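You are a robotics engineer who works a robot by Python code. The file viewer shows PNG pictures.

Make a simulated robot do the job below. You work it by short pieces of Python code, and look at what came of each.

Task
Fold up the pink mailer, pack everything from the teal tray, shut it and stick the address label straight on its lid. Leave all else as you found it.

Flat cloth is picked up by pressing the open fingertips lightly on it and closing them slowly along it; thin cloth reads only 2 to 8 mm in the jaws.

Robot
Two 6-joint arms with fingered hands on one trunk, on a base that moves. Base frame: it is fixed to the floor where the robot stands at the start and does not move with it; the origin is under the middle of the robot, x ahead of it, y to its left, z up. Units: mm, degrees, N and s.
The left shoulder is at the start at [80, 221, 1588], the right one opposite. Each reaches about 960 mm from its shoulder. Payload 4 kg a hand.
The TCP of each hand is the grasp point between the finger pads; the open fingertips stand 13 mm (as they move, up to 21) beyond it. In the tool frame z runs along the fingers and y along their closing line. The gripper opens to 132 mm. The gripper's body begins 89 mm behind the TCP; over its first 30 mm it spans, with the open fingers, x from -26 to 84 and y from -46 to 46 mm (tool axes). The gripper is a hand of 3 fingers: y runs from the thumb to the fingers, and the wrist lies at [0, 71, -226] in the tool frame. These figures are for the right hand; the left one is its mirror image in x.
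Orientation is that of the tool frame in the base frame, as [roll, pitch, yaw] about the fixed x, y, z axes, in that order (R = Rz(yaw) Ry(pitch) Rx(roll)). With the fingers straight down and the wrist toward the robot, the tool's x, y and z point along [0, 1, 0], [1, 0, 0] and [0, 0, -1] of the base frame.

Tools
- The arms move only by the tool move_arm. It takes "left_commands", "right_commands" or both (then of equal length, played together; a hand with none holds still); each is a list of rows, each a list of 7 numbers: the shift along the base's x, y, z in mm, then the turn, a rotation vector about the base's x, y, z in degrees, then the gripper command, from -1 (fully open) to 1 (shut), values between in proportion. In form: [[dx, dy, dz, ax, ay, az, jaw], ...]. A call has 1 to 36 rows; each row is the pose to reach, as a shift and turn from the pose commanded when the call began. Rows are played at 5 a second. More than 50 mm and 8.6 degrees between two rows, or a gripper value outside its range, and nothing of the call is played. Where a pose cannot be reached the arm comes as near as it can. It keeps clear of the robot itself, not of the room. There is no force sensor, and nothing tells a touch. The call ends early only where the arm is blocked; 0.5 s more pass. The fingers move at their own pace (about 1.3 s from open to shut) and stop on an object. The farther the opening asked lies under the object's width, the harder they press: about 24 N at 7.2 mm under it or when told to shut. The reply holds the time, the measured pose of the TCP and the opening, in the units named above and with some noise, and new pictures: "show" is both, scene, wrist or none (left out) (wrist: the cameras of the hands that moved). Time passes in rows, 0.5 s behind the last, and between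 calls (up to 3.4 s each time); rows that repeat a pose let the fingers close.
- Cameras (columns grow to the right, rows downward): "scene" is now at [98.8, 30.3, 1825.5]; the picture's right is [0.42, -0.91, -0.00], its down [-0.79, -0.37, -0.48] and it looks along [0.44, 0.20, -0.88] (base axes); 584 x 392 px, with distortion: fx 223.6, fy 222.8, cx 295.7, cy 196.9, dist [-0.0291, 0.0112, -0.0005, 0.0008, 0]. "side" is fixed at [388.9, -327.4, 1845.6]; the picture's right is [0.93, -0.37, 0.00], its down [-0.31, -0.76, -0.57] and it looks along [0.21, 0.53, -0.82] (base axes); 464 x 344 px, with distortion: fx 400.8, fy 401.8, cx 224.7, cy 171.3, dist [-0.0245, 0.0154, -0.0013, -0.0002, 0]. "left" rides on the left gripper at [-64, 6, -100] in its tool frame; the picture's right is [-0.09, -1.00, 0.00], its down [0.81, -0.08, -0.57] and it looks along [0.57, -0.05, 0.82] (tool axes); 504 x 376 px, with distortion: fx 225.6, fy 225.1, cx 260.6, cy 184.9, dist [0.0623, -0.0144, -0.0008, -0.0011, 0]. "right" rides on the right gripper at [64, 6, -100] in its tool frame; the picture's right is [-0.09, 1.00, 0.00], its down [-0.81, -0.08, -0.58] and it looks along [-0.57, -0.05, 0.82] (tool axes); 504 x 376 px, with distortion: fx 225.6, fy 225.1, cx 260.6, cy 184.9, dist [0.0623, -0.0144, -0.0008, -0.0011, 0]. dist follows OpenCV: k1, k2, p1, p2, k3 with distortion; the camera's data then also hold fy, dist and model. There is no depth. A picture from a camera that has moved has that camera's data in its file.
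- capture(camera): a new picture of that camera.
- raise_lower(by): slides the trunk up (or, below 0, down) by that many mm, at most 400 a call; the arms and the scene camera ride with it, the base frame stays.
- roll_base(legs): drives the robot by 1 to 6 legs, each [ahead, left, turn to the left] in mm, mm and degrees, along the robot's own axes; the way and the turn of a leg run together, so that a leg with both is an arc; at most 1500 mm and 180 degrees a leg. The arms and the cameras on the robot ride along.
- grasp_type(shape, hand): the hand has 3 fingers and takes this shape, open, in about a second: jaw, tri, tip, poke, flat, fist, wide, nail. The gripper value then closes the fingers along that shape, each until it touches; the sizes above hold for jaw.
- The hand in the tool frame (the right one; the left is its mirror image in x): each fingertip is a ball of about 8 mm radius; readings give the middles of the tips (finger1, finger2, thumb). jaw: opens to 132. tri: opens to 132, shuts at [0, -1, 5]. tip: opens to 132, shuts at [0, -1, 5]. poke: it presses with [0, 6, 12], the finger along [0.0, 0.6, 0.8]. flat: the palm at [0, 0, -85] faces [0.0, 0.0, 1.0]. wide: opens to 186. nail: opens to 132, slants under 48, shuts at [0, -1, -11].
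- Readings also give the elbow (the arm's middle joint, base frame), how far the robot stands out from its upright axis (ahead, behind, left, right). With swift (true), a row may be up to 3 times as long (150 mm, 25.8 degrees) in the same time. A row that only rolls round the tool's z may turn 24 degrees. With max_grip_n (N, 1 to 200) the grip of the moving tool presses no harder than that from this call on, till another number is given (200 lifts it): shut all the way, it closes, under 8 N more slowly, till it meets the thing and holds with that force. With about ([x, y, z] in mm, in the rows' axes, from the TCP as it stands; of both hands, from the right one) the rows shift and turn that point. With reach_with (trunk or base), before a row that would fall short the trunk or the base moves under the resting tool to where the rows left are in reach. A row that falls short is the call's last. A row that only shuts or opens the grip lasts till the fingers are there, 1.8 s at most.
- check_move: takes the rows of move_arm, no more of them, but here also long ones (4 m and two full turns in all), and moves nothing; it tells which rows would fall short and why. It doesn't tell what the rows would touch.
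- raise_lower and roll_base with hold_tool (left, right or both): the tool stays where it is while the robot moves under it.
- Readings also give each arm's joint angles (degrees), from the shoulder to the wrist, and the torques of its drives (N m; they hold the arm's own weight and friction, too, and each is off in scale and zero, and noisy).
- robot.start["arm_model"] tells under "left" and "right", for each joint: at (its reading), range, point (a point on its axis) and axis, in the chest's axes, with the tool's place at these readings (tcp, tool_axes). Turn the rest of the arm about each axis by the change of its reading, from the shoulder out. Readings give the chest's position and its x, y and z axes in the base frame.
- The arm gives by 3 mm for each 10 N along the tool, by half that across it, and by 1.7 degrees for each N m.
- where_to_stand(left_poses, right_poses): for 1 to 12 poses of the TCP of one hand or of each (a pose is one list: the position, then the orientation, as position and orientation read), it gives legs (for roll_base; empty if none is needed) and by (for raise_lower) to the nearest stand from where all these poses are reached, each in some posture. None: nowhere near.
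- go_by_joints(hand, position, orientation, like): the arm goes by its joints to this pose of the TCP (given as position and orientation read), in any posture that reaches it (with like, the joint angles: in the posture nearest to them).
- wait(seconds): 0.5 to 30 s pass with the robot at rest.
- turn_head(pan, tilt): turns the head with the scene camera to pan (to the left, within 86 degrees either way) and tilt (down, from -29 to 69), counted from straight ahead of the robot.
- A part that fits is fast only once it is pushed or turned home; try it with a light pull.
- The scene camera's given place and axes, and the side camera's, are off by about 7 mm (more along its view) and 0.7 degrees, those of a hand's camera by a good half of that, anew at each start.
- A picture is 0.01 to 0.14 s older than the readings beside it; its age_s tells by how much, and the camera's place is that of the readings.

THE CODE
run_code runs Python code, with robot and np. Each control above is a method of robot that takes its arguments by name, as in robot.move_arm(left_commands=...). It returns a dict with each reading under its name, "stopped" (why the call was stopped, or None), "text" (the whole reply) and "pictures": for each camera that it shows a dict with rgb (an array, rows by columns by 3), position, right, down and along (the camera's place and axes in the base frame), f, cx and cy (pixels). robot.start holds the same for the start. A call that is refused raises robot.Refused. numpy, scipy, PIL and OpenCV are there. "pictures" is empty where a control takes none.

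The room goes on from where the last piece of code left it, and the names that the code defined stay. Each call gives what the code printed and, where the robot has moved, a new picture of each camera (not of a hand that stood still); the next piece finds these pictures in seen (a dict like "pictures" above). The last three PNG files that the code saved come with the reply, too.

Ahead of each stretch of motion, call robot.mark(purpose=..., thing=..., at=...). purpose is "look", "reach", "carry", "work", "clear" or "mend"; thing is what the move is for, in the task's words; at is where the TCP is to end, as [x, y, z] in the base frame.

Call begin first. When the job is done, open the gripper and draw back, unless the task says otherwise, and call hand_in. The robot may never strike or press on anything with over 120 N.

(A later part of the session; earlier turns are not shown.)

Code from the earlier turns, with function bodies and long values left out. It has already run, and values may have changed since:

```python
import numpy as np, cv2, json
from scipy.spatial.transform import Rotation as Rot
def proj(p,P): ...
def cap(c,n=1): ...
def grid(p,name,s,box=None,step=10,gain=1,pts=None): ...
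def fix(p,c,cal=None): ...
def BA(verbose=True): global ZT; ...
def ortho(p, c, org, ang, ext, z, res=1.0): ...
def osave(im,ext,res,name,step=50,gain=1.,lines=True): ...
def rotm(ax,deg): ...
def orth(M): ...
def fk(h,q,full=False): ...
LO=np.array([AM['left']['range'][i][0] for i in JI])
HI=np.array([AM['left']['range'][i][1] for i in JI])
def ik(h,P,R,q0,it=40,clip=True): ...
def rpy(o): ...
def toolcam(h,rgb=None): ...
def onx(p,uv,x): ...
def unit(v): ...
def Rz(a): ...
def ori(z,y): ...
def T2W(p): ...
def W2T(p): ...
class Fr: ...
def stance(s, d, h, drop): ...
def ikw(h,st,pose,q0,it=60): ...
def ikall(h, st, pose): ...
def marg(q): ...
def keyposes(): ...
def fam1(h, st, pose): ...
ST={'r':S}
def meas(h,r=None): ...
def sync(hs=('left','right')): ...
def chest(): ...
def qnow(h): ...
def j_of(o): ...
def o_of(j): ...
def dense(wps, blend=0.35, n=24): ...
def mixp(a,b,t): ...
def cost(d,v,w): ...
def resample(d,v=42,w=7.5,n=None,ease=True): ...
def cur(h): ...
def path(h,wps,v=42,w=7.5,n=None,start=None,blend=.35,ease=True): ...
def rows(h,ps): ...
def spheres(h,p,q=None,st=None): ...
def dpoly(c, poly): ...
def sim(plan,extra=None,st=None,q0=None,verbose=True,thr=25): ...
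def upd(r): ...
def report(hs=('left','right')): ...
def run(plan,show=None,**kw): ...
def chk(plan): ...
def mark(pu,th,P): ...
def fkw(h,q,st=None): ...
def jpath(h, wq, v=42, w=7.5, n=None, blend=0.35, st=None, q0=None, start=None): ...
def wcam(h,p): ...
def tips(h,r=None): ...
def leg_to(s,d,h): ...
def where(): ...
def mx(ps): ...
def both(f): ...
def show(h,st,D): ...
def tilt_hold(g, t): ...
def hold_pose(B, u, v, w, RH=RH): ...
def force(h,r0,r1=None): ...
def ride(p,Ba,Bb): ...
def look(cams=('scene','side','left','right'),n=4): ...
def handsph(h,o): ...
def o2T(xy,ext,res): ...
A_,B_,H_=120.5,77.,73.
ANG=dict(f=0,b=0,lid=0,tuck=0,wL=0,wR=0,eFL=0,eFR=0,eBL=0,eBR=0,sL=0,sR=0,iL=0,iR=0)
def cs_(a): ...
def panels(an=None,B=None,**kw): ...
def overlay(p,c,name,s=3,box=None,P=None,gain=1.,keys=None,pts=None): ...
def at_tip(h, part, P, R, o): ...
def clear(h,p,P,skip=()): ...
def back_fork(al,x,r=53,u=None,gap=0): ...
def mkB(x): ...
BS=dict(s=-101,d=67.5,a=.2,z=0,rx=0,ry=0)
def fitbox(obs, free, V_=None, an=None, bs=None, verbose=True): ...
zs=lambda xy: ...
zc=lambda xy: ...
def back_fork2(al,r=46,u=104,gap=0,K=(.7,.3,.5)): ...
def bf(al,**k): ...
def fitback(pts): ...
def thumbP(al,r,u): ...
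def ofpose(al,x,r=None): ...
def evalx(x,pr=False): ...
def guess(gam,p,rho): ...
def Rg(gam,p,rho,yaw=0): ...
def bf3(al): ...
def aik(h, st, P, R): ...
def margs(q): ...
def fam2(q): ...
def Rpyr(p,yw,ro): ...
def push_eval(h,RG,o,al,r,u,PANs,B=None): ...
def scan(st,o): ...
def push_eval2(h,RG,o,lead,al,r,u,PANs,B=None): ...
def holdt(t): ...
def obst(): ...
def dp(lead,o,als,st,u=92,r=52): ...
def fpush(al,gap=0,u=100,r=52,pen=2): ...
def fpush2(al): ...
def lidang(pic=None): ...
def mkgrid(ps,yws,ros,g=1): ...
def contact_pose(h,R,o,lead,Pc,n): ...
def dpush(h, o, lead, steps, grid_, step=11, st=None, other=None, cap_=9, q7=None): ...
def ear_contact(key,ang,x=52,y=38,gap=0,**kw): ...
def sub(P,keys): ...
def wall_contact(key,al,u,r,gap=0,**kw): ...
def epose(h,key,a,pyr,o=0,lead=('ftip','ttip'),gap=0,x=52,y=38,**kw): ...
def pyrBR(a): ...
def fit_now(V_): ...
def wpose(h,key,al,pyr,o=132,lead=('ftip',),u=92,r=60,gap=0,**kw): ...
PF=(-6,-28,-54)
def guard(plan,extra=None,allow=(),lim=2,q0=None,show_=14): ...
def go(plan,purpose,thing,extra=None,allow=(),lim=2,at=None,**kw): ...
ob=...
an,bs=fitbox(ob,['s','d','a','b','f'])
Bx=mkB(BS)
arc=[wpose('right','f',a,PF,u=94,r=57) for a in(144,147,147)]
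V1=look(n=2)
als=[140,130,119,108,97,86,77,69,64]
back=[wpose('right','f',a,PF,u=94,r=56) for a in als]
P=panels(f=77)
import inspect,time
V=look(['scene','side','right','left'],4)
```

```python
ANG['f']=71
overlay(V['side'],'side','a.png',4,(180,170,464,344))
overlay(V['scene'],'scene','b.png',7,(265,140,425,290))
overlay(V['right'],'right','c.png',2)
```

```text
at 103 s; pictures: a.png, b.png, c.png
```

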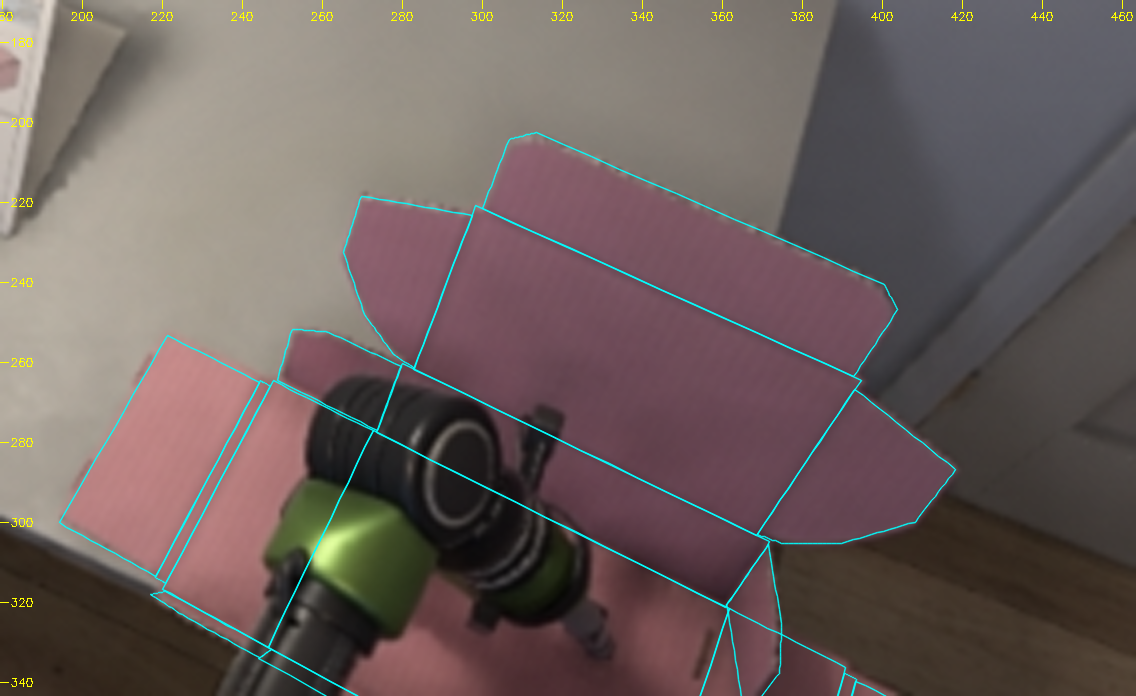

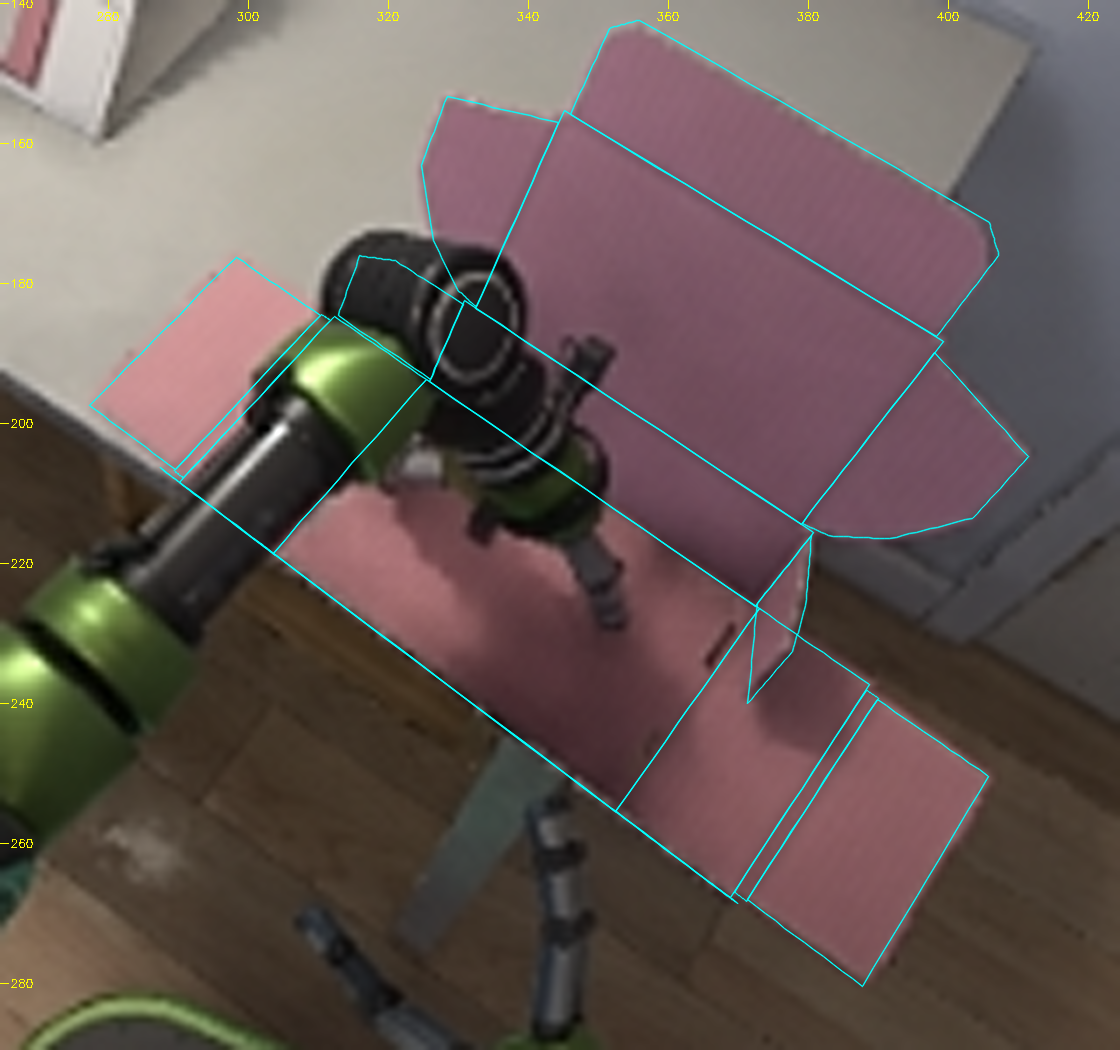

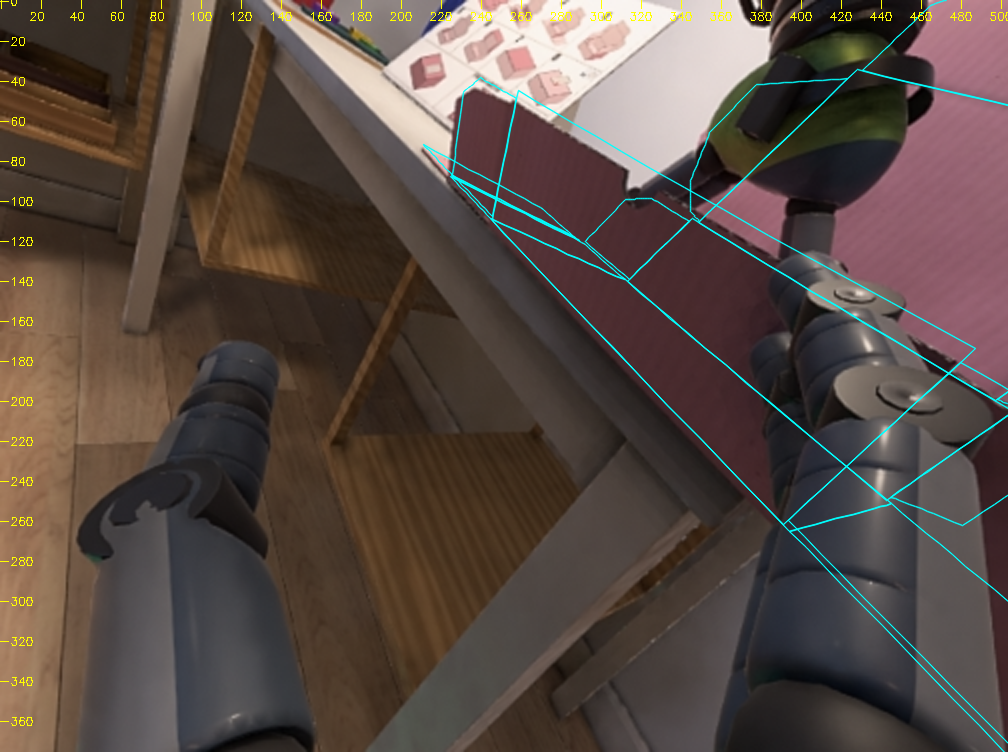

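```python
grid(V['right'],'a.png',4,(200,20,440,200),20,1.6)
grid(V['left'],'b.png',2,None,20,1.3)
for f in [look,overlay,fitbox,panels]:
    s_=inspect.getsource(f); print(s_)
```

```text
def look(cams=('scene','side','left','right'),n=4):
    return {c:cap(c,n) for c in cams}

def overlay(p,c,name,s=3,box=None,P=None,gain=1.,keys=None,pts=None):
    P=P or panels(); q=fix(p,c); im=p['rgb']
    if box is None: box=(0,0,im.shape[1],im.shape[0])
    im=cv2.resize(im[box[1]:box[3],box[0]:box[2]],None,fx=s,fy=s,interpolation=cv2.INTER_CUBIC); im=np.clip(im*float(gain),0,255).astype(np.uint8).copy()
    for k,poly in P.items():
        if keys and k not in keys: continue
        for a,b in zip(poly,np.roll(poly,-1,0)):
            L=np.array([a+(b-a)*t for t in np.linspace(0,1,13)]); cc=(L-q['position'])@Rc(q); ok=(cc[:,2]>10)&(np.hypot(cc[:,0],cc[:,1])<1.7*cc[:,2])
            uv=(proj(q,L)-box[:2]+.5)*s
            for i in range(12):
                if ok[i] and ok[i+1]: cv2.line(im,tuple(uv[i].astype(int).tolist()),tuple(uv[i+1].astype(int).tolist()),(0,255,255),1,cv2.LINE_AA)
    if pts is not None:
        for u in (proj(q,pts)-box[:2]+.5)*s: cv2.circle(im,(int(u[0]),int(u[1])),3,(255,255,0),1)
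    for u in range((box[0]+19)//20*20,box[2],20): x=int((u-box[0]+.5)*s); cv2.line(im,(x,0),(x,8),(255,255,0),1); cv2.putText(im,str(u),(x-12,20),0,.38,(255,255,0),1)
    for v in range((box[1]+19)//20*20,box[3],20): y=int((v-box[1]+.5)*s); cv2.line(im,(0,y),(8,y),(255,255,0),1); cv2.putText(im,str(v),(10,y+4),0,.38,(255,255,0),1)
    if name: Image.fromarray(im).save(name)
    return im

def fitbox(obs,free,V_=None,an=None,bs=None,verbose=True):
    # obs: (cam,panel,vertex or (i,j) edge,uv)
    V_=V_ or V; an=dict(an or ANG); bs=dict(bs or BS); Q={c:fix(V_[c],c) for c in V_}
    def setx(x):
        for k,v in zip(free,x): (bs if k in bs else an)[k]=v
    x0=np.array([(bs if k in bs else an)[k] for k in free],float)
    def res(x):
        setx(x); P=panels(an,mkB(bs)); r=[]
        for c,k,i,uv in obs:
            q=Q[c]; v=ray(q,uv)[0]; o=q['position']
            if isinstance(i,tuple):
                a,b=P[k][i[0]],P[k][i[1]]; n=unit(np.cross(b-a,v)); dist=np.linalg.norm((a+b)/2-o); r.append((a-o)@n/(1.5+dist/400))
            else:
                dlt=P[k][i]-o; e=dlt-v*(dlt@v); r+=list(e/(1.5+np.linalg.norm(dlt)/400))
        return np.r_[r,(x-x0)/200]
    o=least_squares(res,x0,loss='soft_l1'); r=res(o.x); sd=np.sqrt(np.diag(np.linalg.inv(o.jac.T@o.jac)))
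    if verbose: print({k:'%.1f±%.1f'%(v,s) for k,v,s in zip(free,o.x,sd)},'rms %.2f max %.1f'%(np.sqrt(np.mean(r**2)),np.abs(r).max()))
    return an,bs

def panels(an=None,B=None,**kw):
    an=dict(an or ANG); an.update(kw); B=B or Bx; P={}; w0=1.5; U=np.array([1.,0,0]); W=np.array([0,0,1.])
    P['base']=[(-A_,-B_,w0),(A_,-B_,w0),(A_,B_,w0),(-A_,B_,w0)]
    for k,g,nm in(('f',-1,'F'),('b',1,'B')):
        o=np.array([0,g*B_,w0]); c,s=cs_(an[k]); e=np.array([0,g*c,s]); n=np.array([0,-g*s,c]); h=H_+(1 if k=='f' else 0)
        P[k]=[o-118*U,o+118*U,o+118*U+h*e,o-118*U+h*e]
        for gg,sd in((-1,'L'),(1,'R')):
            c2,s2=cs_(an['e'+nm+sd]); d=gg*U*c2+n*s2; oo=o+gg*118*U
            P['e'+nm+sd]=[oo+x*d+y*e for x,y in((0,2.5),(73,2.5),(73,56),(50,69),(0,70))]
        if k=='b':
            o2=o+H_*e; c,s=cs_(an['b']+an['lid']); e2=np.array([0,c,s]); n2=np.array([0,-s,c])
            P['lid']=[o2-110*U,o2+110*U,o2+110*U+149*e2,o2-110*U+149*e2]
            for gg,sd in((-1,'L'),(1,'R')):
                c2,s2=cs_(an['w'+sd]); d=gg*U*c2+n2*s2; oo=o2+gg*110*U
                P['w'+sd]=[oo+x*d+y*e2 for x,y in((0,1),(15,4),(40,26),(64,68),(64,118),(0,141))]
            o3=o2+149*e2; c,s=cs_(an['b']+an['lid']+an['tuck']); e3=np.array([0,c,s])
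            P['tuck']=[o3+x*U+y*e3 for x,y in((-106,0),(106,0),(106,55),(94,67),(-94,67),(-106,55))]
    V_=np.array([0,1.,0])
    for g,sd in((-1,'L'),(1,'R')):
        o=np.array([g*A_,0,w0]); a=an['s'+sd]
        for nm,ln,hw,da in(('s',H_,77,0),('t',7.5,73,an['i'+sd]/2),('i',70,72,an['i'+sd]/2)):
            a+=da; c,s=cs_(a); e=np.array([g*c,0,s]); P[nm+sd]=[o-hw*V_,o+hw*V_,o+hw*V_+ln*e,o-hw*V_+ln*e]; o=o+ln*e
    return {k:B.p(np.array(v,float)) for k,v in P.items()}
at 103 s; pictures: a.png, b.png
```

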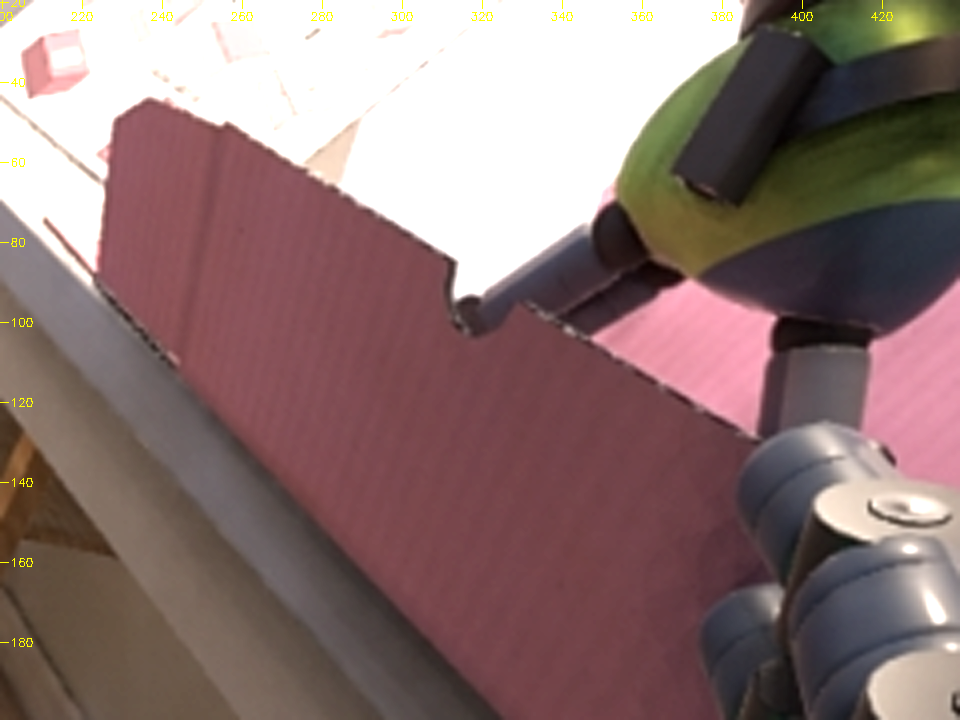

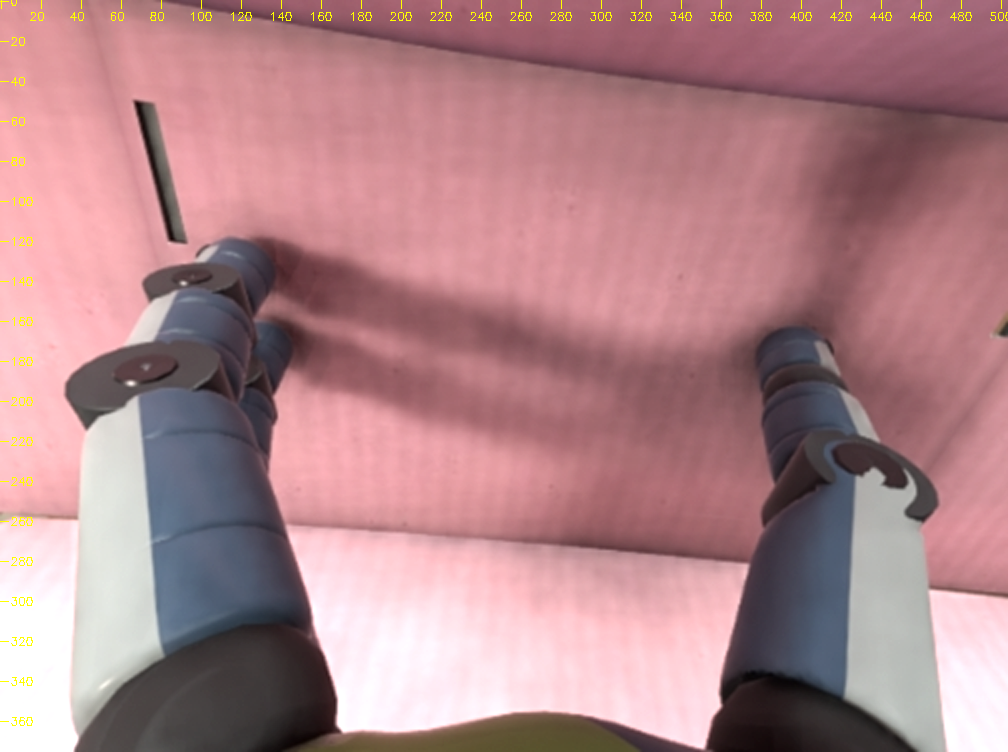

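```python
ob=[('right','f',(2,3),(290,69.5)),('right','f',(2,3),(360,112.5)),('right','f',3,(256,50)),('right','f',0,(243,111)),('right','eFL',1,(223.5,90))]
an,bs=fitbox(ob,['f'])
an,bs=fitbox(ob,['f','eFL'])
print(Bx.inv(tips('right')) if not isinstance(tips('right'),dict) else {k:Bx.inv(v).round(1) for k,v in tips('right').items()})
print(Bx.inv(tips('left')) if not isinstance(tips('left'),dict) else {k:Bx.inv(v).round(1) for k,v in tips('left').items()})
```

```text
{'f': '63.8±3.1'} rms 1.32 max 3.3
{'f': '63.7±3.0', 'eFL': '-2.5±3.1'} rms 1.21 max 3.3
[[  89.7 -123.6   68.4]
 [  93.5 -109.7   48.2]
 [  27.8 -219.1  -28.6]]
[[-95.3  25.   14. ]
 [-94.2   1.6  10.2]
 [ 53.4  17.4  10.8]]
at 103 s; pictures: none, as the robot has not moved
```

```python
V['scene']=cap('scene',8)
grid(V['scene'],'a.png',12,(295,205,385,280),10,1.5)
for a_ in(60,65,70,75,80):
    P=panels(f=a_); print(a_,proj(fix(V['scene'],'scene'),np.array([P['f'][2],P['f'][3],P['f'][1],P['eFR'][2],P['eFR'][1]])).round(1).tolist())
```

```text
60 [[350.2, 258.7], [298.5, 219.4], [351.9, 255.0], [368.1, 271.0], [368.2, 267.5]]
65 [[351.3, 257.3], [299.5, 218.0], [351.9, 255.0], [368.9, 269.9], [368.3, 267.4]]
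70 [[352.4, 255.8], [300.5, 216.6], [351.9, 255.0], [369.7, 268.8], [368.3, 267.4]]
75 [[353.5, 254.3], [301.5, 215.3], [351.9, 255.0], [370.5, 267.6], [368.3, 267.4]]
80 [[354.5, 252.9], [302.6, 214.0], [351.9, 255.0], [371.3, 266.5], [368.4, 267.3]]
at 103 s; pictures: a.png
```

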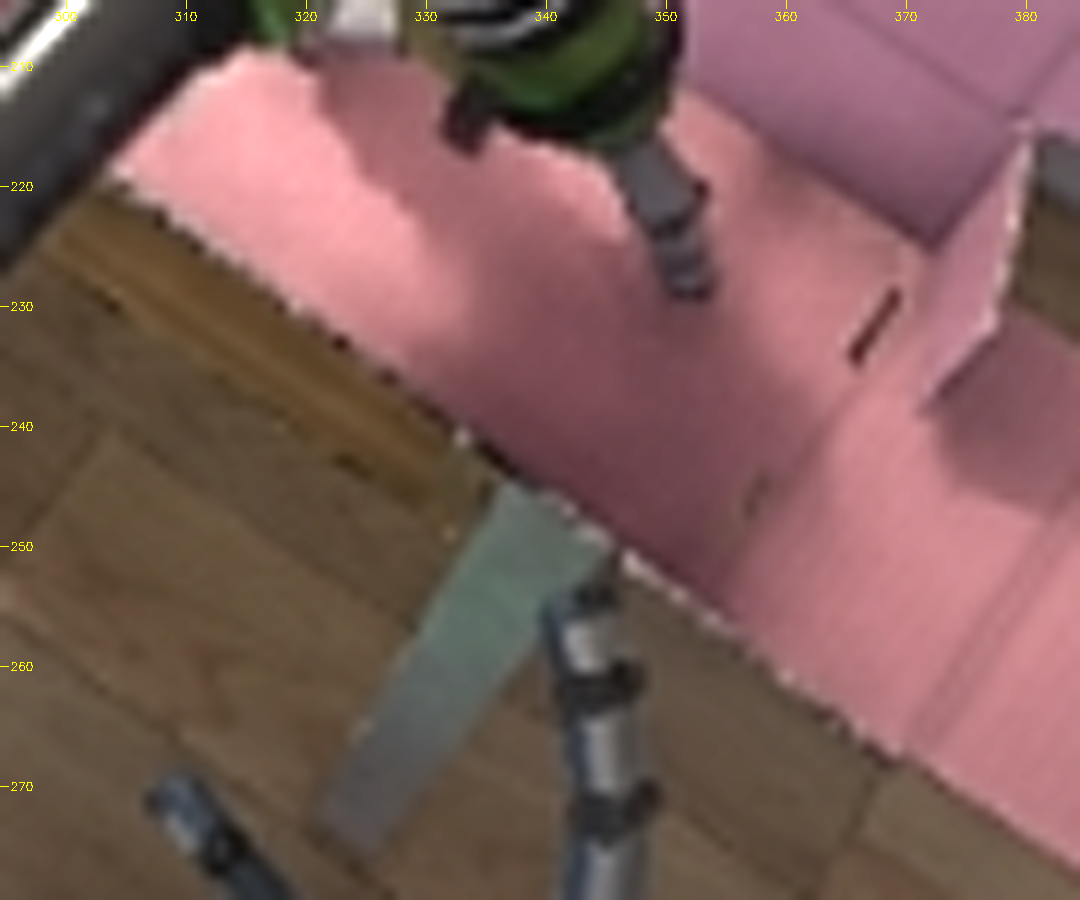

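```python
ANG['f']=70.
print(LO,HI)
oth=spheres('left',cur('left'),qnow('left'))
steps=[]
for a in(-8,15,35,55,75,95,115,135,155):
    Pc,n,P=ear_contact('eFR',a,55,38); steps.append((a,Pc,n,P,['eFR']))
gr=mkgrid(np.arange(20,91,7),np.arange(-90,31,8),np.arange(90,271,8))
t0=time.time(); o1=dpush('right',132,('ttip',),steps,gr,other=oth); print(time.time()-t0)
```

```text
[-107.  -66.    2. -164. -115. -172.] [107. 124. 147. 164. 115. 172.]
right ('ttip',) 132 cost 14
   (-8, (np.int64(41), np.int64(-34), np.int64(138)), 14, [-73, -47, 101, -103, -60, -21])
   (15, (np.int64(41), np.int64(-34), np.int64(138)), 20, [13, -46, 102, 129, -36, 71])
   (35, (np.int64(41), np.int64(-34), np.int64(138)), 23, [6, -45, 104, 136, -30, 68])
   (55, (np.int64(41), np.int64(-26), np.int64(130)), 24, [12, -42, 106, 112, -33, 94])
   (75, (np.int64(41), np.int64(-18), np.int64(122)), 23, [11, -40, 109, 97, -33, 114])
   (95, (np.int64(41), np.int64(-10), np.int64(114)), 22, [8, -38, 111, 84, -33, 132])
   (115, (np.int64(41), np.int64(-2), np.int64(114)), 21, [11, -34, 109, 80, -43, 133])
   (135, (np.int64(41), np.int64(6), np.int64(106)), 18, [7, -33, 111, 71, -44, 146])
   (155, (np.int64(41), np.int64(6), np.int64(106)), 12, [1, -34, 110, 72, -39, 147])
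20.312468767166138
at 103 s; pictures: none, as the robot has not moved
```

```python
def side_contact(sd,be,v,r,gap=0,**kw):
    g=1 if sd=='R' else -1; co,si=cs_(be); e=np.array([g*co,0,si]); n=np.array([-g*si,0,co])
    return Bx.p(np.array([g*A_,v,1.5])+r*e-(8.5+gap)*n),Bx.R@n,panels(**{'s'+sd:be},**kw)
steps=[]
for b in(-5,10,25,40,55,70,85,95):
    Pc,n,P=side_contact('R',b,-45,60,eFR=max(70,b),eBR=max(70,b)); steps.append((b,Pc,n,P,['sR']))
gr=mkgrid(np.arange(-20,61,7),np.arange(-80,21,8),np.arange(90,231,8))
o1=dpush('right',132,('ttip',),steps,gr,other=oth)
# left V-wedge reach
for stn in[(-4,-404,11.3),(-100,-420,5),(-150,-420,0),(-200,-430,-5),(-250,-450,-10)]:
    st=stance(*stn,150); print('stand',stn)
    for p_ in(20,35,50):
        M=np.diag([-1.,1,1]); R=Bx.R@M@Rpyr(p_,0,-90)@M; Pp=Bx.p([-112,0,40]); q,ok=aik('left',st,Pp[None],R[None]); 
        R2=Bx.R@Rpyr(30,0,180); q2,ok2=aik('right',st,Bx.p([140,0,90])[None],R2[None]); R3=Bx.R@Rpyr(90,0,180); q3,ok3=aik('right',st,Bx.p([120,0,40])[None],R3[None])
        print('  L',p_,ok,np.round(q[0]),'cam',np.round(Bx.R.T@R@[-64,6,-100]),'| R',ok2,np.round(q2[0]),ok3,np.round(q3[0]))
```

```text
right ('ttip',) 132 cost 639
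   (-5, (np.int64(-13), np.int64(-64), np.int64(90)), 6, [-71, -3, 37, -86, -104, 64])
   (10, (np.int64(-13), np.int64(-64), np.int64(90)), 6, [-71, -8, 47, -88, -105, 59])
   (25, (np.int64(-13), np.int64(-56), np.int64(90)), 6, [-70, -15, 57, -95, -99, 56])
   (40, (np.int64(-13), np.int64(-48), np.int64(90)), 6, [-67, -21, 65, -103, -92, 55])
   (55, (np.int64(-13), np.int64(-48), np.int64(90)), 6, [-68, -22, 69, -102, -91, 52])
   (70, (np.int64(-13), np.int64(-48), np.int64(90)), 3, [-69, -22, 71, -102, -91, 50])
   (85, (np.int64(-13), np.int64(-48), np.int64(90)), 2, [-69, -21, 71, -102, -91, 48])
   (95, (np.int64(-13), np.int64(-48), np.int64(90)), 1, [-70, -20, 71, -102, -92, 47])
stand (-4, -404, 11.3)
  L 20 [False] [   8.   42.   12.   30. -124.  -52.] cam [-72.   6.  94.] | R [ True] [  24.   -6.   85.   99. -101.   81.] [ True] [ -6.  -5. 105.  37. -85. 113.]
  L 35 [ True] [   5.   34.   34.   27. -127.  -37.] cam [-45.   6. 110.] | R [ True] [  24.   -6.   85.   99. -101.   81.] [ True] [ -6.  -5. 105.  37. -85. 113.]
  L 50 [ True] [   1.   27.   55.   23. -132.  -24.] cam [-15.   6. 118.] | R [ True] [  24.   -6.   85.   99. -101.   81.] [ True] [ -6.  -5. 105.  37. -85. 113.]
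stand (-100, -420, 5)
  L 20 [False] [   5.   41.   12.   38. -118.  -46.] cam [-72.   6.  94.] | R [ True] [  29.    4.   74.   97. -111.   82.] [ True] [  2.  -1. 101.  40. -93. 102.]
  L 35 [ True] [   2.   26.   48.   38. -127.  -24.] cam [-45.   6. 110.] | R [ True] [  29.    4.   74.   97. -111.   82.] [ True] [  2.  -1. 101.  40. -93. 102.]
  L 50 [ True] [  -3.   22.   62.   32. -129.  -11.] cam [-15.   6. 118.] | R [ True] [  29.    4.   74.   97. -111.   82.] [ True] [  2.  -1. 101.  40. -93. 102.]
stand (-150, -420, 0)
  L 20 [ True] [   5.   29.   34.   46. -123.  -35.] cam [-72.   6.  94.] | R [ True] [  28.   10.   67.   95. -115.   80.] [ True] [  3.   2.  98.  41. -97.  97.]
  L 35 [ True] [   2.   21.   56.   43. -126.  -17.] cam [-45.   6. 110.] | R [ True] [  28.   10.   67.   95. -115.   80.] [ True] [  3.   2.  98.  41. -97.  97.]
  L 50 [ True] [  -3.   19.   67.   37. -128.   -5.] cam [-15.   6. 118.] | R [ True] [  28.   10.   67.   95. -115.   80.] [ True] [  3.   2.  98.  41. -97.  97.]
stand (-200, -430, -5)
  L 20 [ True] [   5.   25.   40.   52. -121.  -29.] cam [-72.   6.  94.] | R [ True] [  26.   19.   54.   93. -119.   76.] [ True] [   4.    7.   92.   41. -100.   92.]
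  L 35 [ True] [   2.   20.   58.   47. -123.  -13.] cam [-45.   6. 110.] | R [ True] [  26.   19.   54.   93. -119.   76.] [ True] [   4.    7.   92.   41. -100.   92.]
  L 50 [ True] [  -3.   18.   69.   40. -125.    0.] cam [-15.   6. 118.] | R [ True] [  26.   19.   54.   93. -119.   76.] [ True] [   4.    7.   92.   41. -100.   92.]
stand (-250, -450, -10)
  L 20 [ True] [   5.   26.   38.   55. -118.  -27.] cam [-72.   6.  94.] | R [ True] [  23.   36.   26.   85. -120.   63.] [ True] [   4.   14.   82.   40. -101.   87.]
  L 35 [ True] [   2.   21.   57.   50. -120.   -9.] cam [-45.   6. 110.] | R [ True] [  23.   36.   26.   85. -120.   63.] [ True] [   4.   14.   82.   40. -101.   87.]
  L 50 [ True] [  -2.   19.   66.   43. -121.    4.] cam [-15.   6. 118.] | R [ True] [  23.   36.   26.   85. -120.   63.] [ True] [   4.   14.   82.   40. -101.   87.]
at 103 s; pictures: none, as the robot has not moved
```

```python
MIR=np.diag([-1.,1,1])
def Rh(h,pyr,B=None):
    R=Rpyr(*pyr)
    if h=='left': R=MIR@R@MIR
    return (B or Bx).R@R
def mg(h,st,B,p,pyr):
    q,ok=aik(h,st,B.p(p)[None],Rh(h,pyr,B)[None]); 
    return (margs(q)[0] if ok[0] else -99),q[0]
def scanX(B,poses,ds=(-330,-380,-430,-480),drops=(-50,0,50,100,150),top=6):
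    out=[]
    for s in np.arange(-350,101,30):
        for d in ds:
            for hd in(-20,-10,0,10,20,30):
                for dr in drops:
                    st=stance(s,d,hd,dr); m=[mg(h,st,B,p,pyr)[0] for h,p,pyr in poses]; out.append((min(m),s,d,hd,dr,np.round(m).tolist()))
    out.sort(reverse=True)
    for o in out[:top]: print(o)
t0=time.time()
PX=[('left',[-112,0,40],(35,0,-90)),('right',[140,0,90],(35,0,180)),('right',[120,0,40],(90,0,180))]
scanX(Bx,PX,ds=(-330,-400),drops=(-50,50,150)); print(time.time()-t0)
PY=[('right',[112,0,40],(20,0,-90)),('left',[-140,0,90],(40,0,180)),('left',[-120,0,40],(90,0,180))]
scanX(Bx,PY,ds=(-330,-400),drops=(-50,50,150))
print(ST['r']['text'][-900:])
```

```text
(np.float64(3.0509475685728518), np.int64(-170), -400, -10, 50, [3.0, 3.0, 31.0])
(np.float64(1.796300677313127), np.int64(-50), -330, 10, 50, [2.0, 5.0, 41.0])
(np.float64(1.4158798621317317), np.int64(-140), -400, -10, 50, [1.0, 6.0, 33.0])
(np.float64(0.8024766202705393), np.int64(-50), -400, -10, 50, [1.0, 15.0, 41.0])
(np.float64(0.33182096537348116), np.int64(-110), -400, -10, 50, [0.0, 9.0, 36.0])
(np.float64(-0.016831462419943932), np.int64(-80), -400, -10, 50, [-0.0, 12.0, 39.0])
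0.7622575759887695
(np.float64(0.30151493925762907), np.int64(-140), -330, 0, 50, [0.0, 7.0, 35.0])
(np.float64(-0.3180670663939651), np.int64(-110), -330, 0, 50, [-0.0, 3.0, 32.0])
(np.float64(-0.9851061664604401), np.int64(-80), -330, 0, 50, [1.0, -1.0, 29.0])
(np.float64(-1.912544503874173), np.int64(-50), -330, 10, 50, [-2.0, -1.0, 27.0])
(np.float64(-3.0282768582619894), np.int64(-20), -330, 20, 50, [-3.0, 0.0, 25.0])
(np.float64(-3.4956817879455855), np.int64(-20), -330, 10, 50, [1.0, -3.0, 24.0])
, [-0.5, -74.5, 4.3]]
left_joint angles: [-17.9, 5.6, 0.0, 89.4, 38.8, -85.3, 90.8]
left_joint torques: [0.71, 5.02, 0.7, 2.83, 0.0, -1.2, -0.06]
left_elbow: [326.7, -321.8, 1068.8]
right_position: [579.0, -328.2, 834.5]
right_orientation: [80.2, -53.7, -160.9]
right_opening: 131.6
right_shape: jaw
right_fingertips: [[12.4, 74.2, 4.3], [-12.4, 73.6, 5.5], [-0.1, -74.8, 3.8]]
right_joint angles: [-2.1, -29.6, 0.0, 81.7, 83.6, -69.6, -67.2]
right_joint torques: [-2.05, -4.59, 1.71, 5.58, 0.67, -0.72, -0.05]
right_elbow: [544.3, -749.4, 1095.2]
right joints allow a turn about the tool's z of: [110.0, -50.0]
trunk travel left (down, up): [-690.0, 150.0]
robot x, y, heading: [401.7, -558.1, 54.9]
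stands out: [565.0, 290.0, 311.0, 296.0]
chest position: [402.0, -560.0, 1437.3]
chest axes: [[0.5744, 0.8186, -0.0003], [-0.8186, 0.5744, 0.0004], [0.0005, 0.0001, 1.0]]
head pan, tilt: [24.9, 61.0]
at 103 s; pictures: none, as the robot has not moved
```

```python
for p_ in(25,35,45,55):
    print(p_,mg('left',chest(),Bx,[-112,0,40],(p_,0,90)))
PX=[('left',[-112,0,40],(35,0,90)),('right',[140,0,90],(35,0,180)),('right',[120,0,40],(90,0,180))]
scanX(Bx,PX,ds=(-330,-400,-470),drops=(-50,50,150))
print([ (round(mg(h,chest(),Bx,p,pyr)[0]),mg(h,chest(),Bx,p,pyr)[1].round()) for h,p,pyr in PX])
PY=[('right',[112,0,40],(25,0,90)),('left',[-140,0,90],(40,0,180)),('left',[-120,0,40],(90,0,180))]
scanX(Bx,PY,ds=(-330,-400,-470),drops=(-50,50,150))
```

```text
25 (np.float64(18.664868278572612), array([ 14.5,  10.2,  65.4,  74.3, -73.4, 153.3]))
35 (np.float64(15.18467092708147), array([ 12.2,   6.8,  75.7,  65. , -70.4, 156.8]))
45 (np.float64(11.927985429832006), array([  9. ,   4.1,  84.1,  55.2, -67.7, 160.1]))
55 (np.float64(8.568911761092068), array([  5. ,   1.9,  90.9,  44.5, -65.2, 163.4]))
(np.float64(33.87000109960785), np.int64(100), -330, 10, 50, [37.0, 34.0, 51.0])
(np.float64(33.76905078885545), np.int64(100), -400, 0, 50, [38.0, 34.0, 54.0])
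(np.float64(33.72945759490588), np.int64(100), -400, -10, 50, [35.0, 34.0, 55.0])
(np.float64(32.45933348966274), np.int64(100), -330, 0, 50, [32.0, 36.0, 53.0])
(np.float64(30.60881077653596), np.int64(70), -330, 0, 50, [35.0, 31.0, 53.0])
(np.float64(30.136411104463562), np.int64(70), -400, -10, 50, [37.0, 30.0, 53.0])
[(15, array([ 12.,   7.,  76.,  65., -70., 157.])), (17, array([ 23.,  -7.,  90.,  94., -98.,  83.])), (31, array([ -7.,  -5., 105.,  37., -84., 114.]))]
(np.float64(33.214534197416924), np.int64(-320), -330, -10, 50, [33.0, 33.0, 52.0])
(np.float64(29.872104562055995), np.int64(-350), -470, -10, 150, [30.0, 34.0, 39.0])
(np.float64(29.869154950674158), np.int64(-290), -330, 0, 50, [31.0, 30.0, 50.0])
(np.float64(29.7612120451911), np.int64(-320), -330, 0, 50, [30.0, 34.0, 52.0])
(np.float64(29.23290463194789), np.int64(-350), -330, 0, 50, [29.0, 39.0, 55.0])
(np.float64(28.604219821022696), np.int64(-290), -400, 10, 50, [34.0, 29.0, 51.0])
at 103 s; pictures: none, as the robot has not moved
```

```python
steps=[]
for a in(-8,15,35,55,75,95,115,135,155):
    Pc,n,P=ear_contact('eFR',a,55,40); steps.append((a,Pc,n,P,['eFR']))
gr=mkgrid(np.arange(-10,71,7),np.arange(-70,41,8),np.arange(-110,41,8))
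o1=dpush('right',132,('ftip',),steps,gr,other=oth)
gr=mkgrid(np.arange(-10,71,7),np.arange(-70,41,8),np.arange(-70,101,8))
o2=dpush('right',0,('ftip','ttip'),steps,gr,other=oth)
```

```text
right ('ftip',) 132 cost 17
   (-8, (np.int64(39), np.int64(-30), np.int64(-14)), 11, [14, -39, 114, 15, -77, -53])
   (15, (np.int64(39), np.int64(-30), np.int64(-14)), 18, [15, -36, 114, 15, -80, -53])
   (35, (np.int64(39), np.int64(-30), np.int64(-14)), 13, [13, -34, 114, 15, -82, -50])
   (55, (np.int64(39), np.int64(-30), np.int64(-14)), 13, [15, -29, 112, 15, -85, -51])
   (75, (np.int64(39), np.int64(-30), np.int64(-14)), 19, [10, -28, 112, 15, -85, -46])
   (95, (np.int64(39), np.int64(-30), np.int64(-14)), 23, [5, -27, 111, 15, -84, -41])
   (115, (np.int64(39), np.int64(-22), np.int64(-14)), 20, [4, -23, 109, 15, -87, -47])
   (135, (np.int64(39), np.int64(-22), np.int64(-14)), 14, [-1, -24, 109, 15, -85, -43])
   (155, (np.int64(39), np.int64(-14), np.int64(-14)), 10, [-2, -21, 107, 15, -87, -50])
right ('ftip', 'ttip') 0 cost 38
   (-8, (np.int64(25), np.int64(-30), np.int64(42)), 10, [8, -44, 113, 15, -30, -89])
   (15, (np.int64(25), np.int64(-30), np.int64(42)), 10, [11, -41, 114, 16, -34, -93])
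   (35, (np.int64(25), np.int64(-22), np.int64(42)), 10, [18, -36, 113, 27, -43, -111])
   (55, (np.int64(25), np.int64(-14), np.int64(42)), 11, [18, -31, 112, 31, -51, -119])
   (75, (np.int64(25), np.int64(-6), np.int64(34)), 10, [16, -25, 110, 29, -62, -115])
   (95, (np.int64(25), np.int64(2), np.int64(26)), 9, [13, -19, 107, 28, -71, -111])
   (115, (np.int64(25), np.int64(10), np.int64(18)), 10, [8, -11, 102, 27, -81, -106])
   (135, (np.int64(25), np.int64(10), np.int64(18)), 11, [5, -12, 102, 26, -79, -103])
   (155, (np.int64(25), np.int64(10), np.int64(18)), 9, [2, -13, 103, 26, -76, -101])
at 103 s; pictures: none, as the robot has not moved
```

```python
steps2=[]
for b in(-5,10,25,40,55,70,85,95):
    Pc,n,P=side_contact('R',b,-15,62,eFR=max(70,b),eBR=max(70,b)); steps2.append((b,Pc,n,P,['sR','tR']))
gr=mkgrid(np.arange(-38,41,7),np.arange(-70,21,8),np.arange(-80,101,9))
o3=dpush('right',132,('ftip',),steps2,gr,other=oth)
o4=dpush('right',0,('ftip','ttip'),steps2,gr,other=oth)
```

```text
right ('ftip',) 132 cost 408
   (-5, (np.int64(-10), np.int64(-54), np.int64(-62)), 8, [12, -10, 44, 103, -70, -86])
   (10, (np.int64(-10), np.int64(-54), np.int64(-62)), 10, [13, -14, 52, 101, -69, -81])
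   (25, (np.int64(-10), np.int64(-54), np.int64(-62)), 11, [12, -17, 59, 101, -68, -77])
   (40, (np.int64(-10), np.int64(-46), np.int64(-62)), 11, [19, -17, 63, 88, -78, -72])
   (55, (np.int64(-10), np.int64(-38), np.int64(-62)), 11, [22, -16, 65, 80, -86, -69])
   (70, (np.int64(-10), np.int64(-30), np.int64(-62)), 1, [22, -13, 65, 75, -93, -68])
   (85, (np.int64(-10), np.int64(-30), np.int64(-62)), 2, [18, -14, 67, 78, -90, -66])
   (95, (np.int64(-10), np.int64(-30), np.int64(-62)), 4, [15, -15, 68, 80, -88, -65])
right ('ftip', 'ttip') 0 cost 533
   (-5, (np.int64(-10), np.int64(-30), np.int64(91)), 3, [24, -8, 41, 150, -69, 112])
   (10, (np.int64(-17), np.int64(-22), np.int64(91)), 9, [28, 1, 27, 142, -82, 118])
   (25, (np.int64(-17), np.int64(-14), np.int64(91)), 10, [31, 0, 35, 131, -81, 126])
   (40, (np.int64(-10), np.int64(-6), np.int64(91)), 10, [32, -5, 52, 117, -75, 137])
   (55, (np.int64(-3), np.int64(2), np.int64(91)), 10, [31, -6, 63, 105, -73, 145])
   (70, (np.int64(-10), np.int64(10), np.int64(91)), 1, [29, -3, 59, 107, -81, 148])
   (85, (np.int64(-10), np.int64(18), np.int64(91)), 2, [25, 1, 55, 104, -84, 150])
   (95, (np.int64(-10), np.int64(18), np.int64(91)), 4, [23, 0, 56, 105, -82, 150])
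at 103 s; pictures: none, as the robot has not moved
```

```python
def tipTCP(h,pyr,tip,o=132,which='f',B=None):
    B=B or Bx; R=Rh(h,pyr,B); y=8.3+66*o/132; return B.p(tip)-R@np.array([0,y if which=='f' else -y,5.]),R
for tip in([200,-10,-45],[182,-10,-8],[168,-10,32],[130,-10,62]):
    for p_ in(-10,0,10,20):
        row=[]
        for yw in(0,-15,-30,-45):
            P,R=tipTCP('right',(p_,yw,180),tip); q,ok=aik('right',chest(),P[None],R[None]); row.append((int(margs(q)[0]) if ok[0] else None,int(q[0,4])))
        print(tip,p_,row)
```

```text
[200, -10, -45] -10 [(None, -139), (None, -135), (None, -131), (-8, -123)]
[200, -10, -45] 0 [(None, -132), (-9, -124), (0, -114), (10, -104)]
[200, -10, -45] 10 [(-7, -122), (2, -112), (13, -101), (25, -89)]
[200, -10, -45] 20 [(1, -113), (12, -102), (24, -90), (37, -75)]
[182, -10, -8] -10 [(None, -137), (-14, -129), (-4, -119), (4, -110)]
[182, -10, -8] 0 [(-11, -126), (-1, -116), (8, -106), (20, -94)]
[182, -10, -8] 10 [(-2, -117), (8, -106), (20, -94), (27, -80)]
[182, -10, -8] 20 [(5, -109), (17, -97), (31, -83), (34, -67)]
[168, -10, 32] -10 [(-13, -128), (-3, -118), (5, -109), (12, -100)]
[168, -10, 32] 0 [(-4, -119), (5, -109), (16, -98), (18, -86)]
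[168, -10, 32] 10 [(3, -111), (14, -100), (27, -87), (25, -73)]
[168, -10, 32] 20 [(9, -105), (22, -92), (37, -77), (33, -59)]
[130, -10, 62] -10 [(-3, -118), (5, -109), (15, -99), (4, -90)]
[130, -10, 62] 0 [(4, -110), (15, -99), (26, -88), (9, -75)]
[130, -10, 62] 10 [(11, -103), (23, -91), (34, -77), (16, -61)]
[130, -10, 62] 20 [(17, -97), (31, -83), (41, -66), (24, -47)]
at 103 s; pictures: none, as the robot has not moved
```

```python
def epose2(h,key,a,pyr,o=132,gap=0,x=52,y=40,**kw):
    R=Rh(h,pyr); Pc,n,P=ear_contact(key,a,x,y,gap,**kw); yy=8.3+66*o/132
    T=[R@np.array([s_,yy,5.]) for s_ in(12,-12)]; mid=(T[0]+T[1])/2; lead=max(T,key=lambda t:t@n)
    return (Pc-mid-((lead-mid)@n)*n,R,j_of(o))
def pyrFR(a): return [39,np.interp(a,[0,80,155],[-30,-28,-14]),-14]
def fFR(a): return float(np.interp(a,[0,45,90,150],[70,74,70,62]))
AS=[5,20,35,50,65,80,95,110,125,138,150]
e0=epose2('right','eFR',0,pyrFR(0),gap=14)
wp=[e0]+[epose2('right','eFR',a,pyrFR(a),f=fFR(a))+(.5,) for a in AS]
c=cur('right'); via=mixp(c,e0,.5); via=(via[0]+Bx.R@np.array([0,-14,0.]),via[1],via[2])
pl1=path('right',[via+(.5,),e0],v=42,w=8,ease=False)
pl2=path('right',wp[1:],v=20,w=6,start=e0)
plan={'right':pl1+pl2}
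PP=panels(); ex={k:v for k,v in PP.items()}
guard({'right':pl1},ex)
for a in[0]+AS:
    p=epose2('right','eFR',a,pyrFR(a),f=fFR(a)); print(a,Bx.inv(p[0]+p[1]@[0,74.3,5]).round(),'thumb',Bx.inv(p[0]+p[1]@[0,-74.3,5]).round(),clear('right',p,panels(eFR=a,f=fFR(a))))
guard(plan,{k:v for k,v in PP.items() if k!='eFR'},allow=[('right','f','ftip')])
```

```text
), 'tuck': np.float64(300.0533078202133), 'sL': np.float64(278.20941864462304), 'tL': np.float64(350.72134293153374), 'iL': np.float64(358.253351767464), 'sR': np.float64(26.26823762569763), 'tR': np.float64(31.893384864713916), 'iR': np.float64(35.885500114252416)}
5 [ 171. -101.   35.] thumb [ 232. -177.  -77.] {'base': np.float64(55.91747141218593), 'f': np.float64(40.08858863693849), 'eFL': np.float64(272.93123824898447), 'eFR': np.float64(-1.0000000000001545), 'b': np.float64(172.51896622819825), 'eBL': np.float64(330.8274525061511), 'eBR': np.float64(100.73232239990477), 'lid': np.float64(196.3864927690056), 'wL': np.float64(336.6924575924962), 'wR': np.float64(193.76399630480722), 'tuck': np.float64(295.16473963044365), 'sL': np.float64(278.9886672096883), 'tL': np.float64(351.52831257598484), 'iL': np.float64(359.0541524288094), 'sR': np.float64(25.44919237159793), 'tR': np.float64(30.227972824986075), 'iR': np.float64(34.055726896671665)}
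20 [172. -85.  41.] thumb [ 233. -161.  -71.] {'base': np.float64(53.31074873576252), 'f': np.float64(36.78284761140747), 'eFL': np.float64(272.6994604573779), 'eFR': np.float64(-1.0000000000000266), 'b': np.float64(158.86773174389083), 'eBL': np.float64(323.16532370423033), 'eBR': np.float64(86.38216914740487), 'lid': np.float64(180.5708577835657), 'wL': np.float64(327.0077136416508), 'wR': np.float64(177.4878062873698), 'tuck': np.float64(279.5199692576518), 'sL': np.float64(278.7385381491681), 'tL': np.float64(351.22969838379413), 'iL': np.float64(358.72594053425865), 'sR': np.float64(27.810563583364683), 'tR': np.float64(30.668496211865353), 'iR': np.float64(33.75702235182589)}
35 [167. -69.  46.] thumb [ 229. -144.  -66.] {'base': np.float64(51.36353967908076), 'f': np.float64(34.026222988744216), 'eFL': np.float64(268.466414114382), 'eFR': np.float64(-0.9999999999999822), 'b': np.float64(143.97277305803527), 'eBL': np.float64(311.9476701324007), 'eBR': np.float64(71.05380712268543), 'lid': np.float64(163.4274060773953), 'wL': np.float64(313.99405787640313), 'wR': np.float64(160.2225540849895), 'tuck': np.float64(263.4582520211083), 'sL': np.float64(274.5281757738629), 'tL': np.float64(346.7754416465026), 'iL': np.float64(354.22693486080306), 'sR': np.float64(32.54858205218136), 'tR': np.float64(36.62705466082772), 'iR': np.float64(39.42771338218018)}
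50 [158. -55.  50.] thumb [ 220. -131.  -62.] {'base': np.float64(49.27201611654753), 'f': np.float64(32.37706548830149), 'eFL': np.float64(260.6183212691455), 'eFR': np.float64(-0.9999999999999556), 'b': np.float64(129.944071496515), 'eBL': np.float64(298.5482758233121), 'eBR': np.float64(56.94963272044626), 'lid': np.float64(147.34549886576053), 'wL': np.float64(299.19175862347697), 'wR': np.float64(144.48072317196693), 'tuck': np.float64(249.114254902318), 'sL': np.float64(266.4946735492125), 'tL': np.float64(338.52578864671193), 'iL': np.float64(345.9486407061363), 'sR': np.float64(36.30545563649093), 'tR': np.float64(43.425557572617585), 'iR': np.float64(46.59791978363711)}
65 [150. -49.  52.] thumb [ 213. -124.  -60.] {'base': np.float64(48.408132698602984), 'f': np.float64(32.87554902806711), 'eFL': np.float64(253.95567584434542), 'eFR': np.float64(-1.000000000000016), 'b': np.float64(122.36403963723933), 'eBL': np.float64(289.3127159651123), 'eBR': np.float64(49.5674610052937), 'lid': np.float64(138.20624196754727), 'wL': np.float64(289.1422203762158), 'wR': np.float64(135.83059902334836), 'tuck': np.float64(240.7408974248116), 'sL': np.float64(259.5706988680382), 'tL': np.float64(331.43297784344156), 'iL': np.float64(338.8428916276085), 'sR': np.float64(39.24064150818299), 'tR': np.float64(49.3197011018896), 'iR': np.float64(51.52138448160348)}
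80 [141. -44.  55.] thumb [ 204. -118.  -57.] {'base': np.float64(48.07380749414567), 'f': np.float64(33.61278613385856), 'eFL': np.float64(245.5438128270887), 'eFR': np.float64(-1.000000000000064), 'b': np.float64(115.98153859096738), 'eBL': np.float64(279.17519651059655), 'eBR': np.float64(44.09057480074017), 'lid': np.float64(130.2657047348838), 'wL': np.float64(278.3898334845673), 'wR': np.float64(128.67643348306754), 'tuck': np.float64(233.46556785820326), 'sL': np.float64(250.88800820294097), 'tL': np.float64(322.55025734820214), 'iL': np.float64(329.94511425092), 'sR': np.float64(42.006518630572714), 'tR': np.float64(52.193679885655015), 'iR': np.float64(45.921480076174745)}
95 [129. -41.  58.] thumb [ 196. -113.  -54.] {'base': np.float64(46.57503218220327), 'f': np.float64(33.55174729981635), 'eFL': np.float64(235.2526746286045), 'eFR': np.float64(-1.0000000000000338), 'b': np.float64(111.54316572694404), 'eBL': np.float64(268.7228225394999), 'eBR': np.float64(42.305117016792394), 'lid': np.float64(124.25668992204271), 'wL': np.float64(267.60311174756646), 'wR': np.float64(123.86612727186929), 'tuck': np.float64(227.84979975887336), 'sL': np.float64(240.53689092147727), 'tL': np.float64(311.9674836086974), 'iL': np.float64(319.34529217936665), 'sR': np.float64(42.215295727124605), 'tR': np.float64(42.60271579253719), 'iR': np.float64(38.50581769683529)}
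110 [116. -42.  59.] thumb [ 187. -110.  -53.] {'base': np.float64(46.27772590733283), 'f': np.float64(31.910641748614573), 'eFL': np.float64(223.3428404260977), 'eFR': np.float64(-1.0000000000001172), 'b': np.float64(111.07572822730907), 'eBL': np.float64(258.7730979617574), 'eBR': np.float64(46.56624464244788), 'lid': np.float64(122.36738636598434), 'wL': np.float64(257.6513857068108), 'wR': np.float64(122.75366422525838), 'tuck': np.float64(225.51948708572777), 'sL': np.float64(228.93189665746615), 'tL': np.float64(300.1124334628339), 'iL': np.float64(307.4723881881929), 'sR': np.float64(34.580077188008914), 'tR': np.float64(35.88477659542481), 'iR': np.float64(34.1824353740616)}
125 [103. -46.  60.] thumb [ 176. -110.  -52.] {'base': np.float64(46.67176598383958), 'f': np.float64(27.547657148944573), 'eFL': np.float64(210.3026615300062), 'eFR': np.float64(-1.0000000000000178), 'b': np.float64(114.38234304966564), 'eBL': np.float64(248.68139001274835), 'eBR': np.float64(55.419948057215976), 'lid': np.float64(125.13192598986302), 'wL': np.float64(247.3709400762853), 'wR': np.float64(125.53473700928282), 'tuck': np.float64(227.2269342011988), 'sL': np.float64(216.5622219372329), 'tL': np.float64(287.5299888806404), 'iL': np.float64(294.87565424076166), 'sR': np.float64(30.416668704199026), 'tR': np.float64(33.05194797826864), 'iR': np.float64(32.706613922191735)}
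138 [ 92. -51.  59.] thumb [ 168. -113.  -53.] {'base': np.float64(45.57986404382166), 'f': np.float64(22.8612787004974), 'eFL': np.float64(198.75390313229533), 'eFR': np.float64(-0.9999999999998934), 'b': np.float64(119.41527467622569), 'eBL': np.float64(240.98502707330547), 'eBR': np.float64(64.98360574088416), 'lid': np.float64(130.82485629429775), 'wL': np.float64(240.60855815573933), 'wR': np.float64(131.843925249813), 'tuck': np.float64(231.86457206486187), 'sL': np.float64(205.80832808623546), 'tL': np.float64(276.67070223466374), 'iL': np.float64(284.0104413379836), 'sR': np.float64(29.969467798545942), 'tR': np.float64(32.81170456372115), 'iR': np.float64(33.73797980106222)}
150 [ 82. -59.  56.] thumb [ 160. -117.  -56.] {'base': np.float64(43.17104639579168), 'f': np.float64(17.090939145576765), 'eFL': np.float64(188.6252846275089), 'eFR': np.float64(-1.000000000000007), 'b': np.float64(125.61841884283973), 'eBL': np.float64(235.88741869244654), 'eBR': np.float64(73.77278006091187), 'lid': np.float64(138.29143768637047), 'wL': np.float64(236.88928154623284), 'wR': np.float64(140.4987039166434), 'tuck': np.float64(228.5363233415751), 'sL': np.float64(196.40473195453524), 'tL': np.float64(267.27661498274705), 'iL': np.float64(274.61902473020086), 'sR': np.float64(31.68282705958452), 'tR': np.float64(35.577642557035354), 'iR': np.float64(36.78767654409204)}
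right 17 rows, margin [ 85.  27.  34.  93.  27. 107.] end [ -2. -23. 110.  15. -88. -49.] | f/flink 9@16
   hand-hand 57@16
at 103 s; pictures: none, as the robot has not moved
```

```python
def clr(h,p,P,lim=25):
    d=clear(h,p,P); return {k:round(float(v)) for k,v in d.items() if v<lim}
assert guard({'right':pl1},ex,allow=[('right','f','f')])
r0=ST['r']
go(plan,'work','pink mailer front-right ear',{k:v for k,v in PP.items() if k!='eFR'},allow=[('right','f','f')])
V=look(); print(force('right',r0)[0].round(1), Bx.inv(tips('right')).round(1))
P=panels(eFR=150,f=62)
overlay(V['scene'],'scene','a.png',9,(300,190,420,290),P,1.3,keys=['f','eFR','base'])
overlay(V['right'],'right','b.png',2,None,P,1.3,keys=['f','eFR','base','eBR'])
overlay(V['left'],'left','c.png',2,None,P,1.1,keys=['f','eFR','base','eBR'])
```

```text
right 8 rows, margin [ 85.  27.  34.  93.  34. 107.] end [ 17. -39. 113.  15. -77. -56.] | eFR/flink 14@0, eFR/ftip 11@1
   hand-hand 120@0
right 17 rows, margin [ 85.  27.  34.  93.  27. 107.] end [ -2. -23. 110.  15. -88. -49.] | 
   hand-hand 57@16
right T [ -17.7 -120.2  827.3] err [-87.5 -29.3   4. ] rot 51.7 open 131.6 q [ 12. -33.  91.  64. -77. -65.]
[ 7.3 -3.6  2.5] [[ 105.1 -131.4   67.4]
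 [ 112.2 -116.2   49.1]
 [  67.5 -223.2  -44.4]]
at 104 s; pictures: scene, right, side, a.png, b.png, c.png
```

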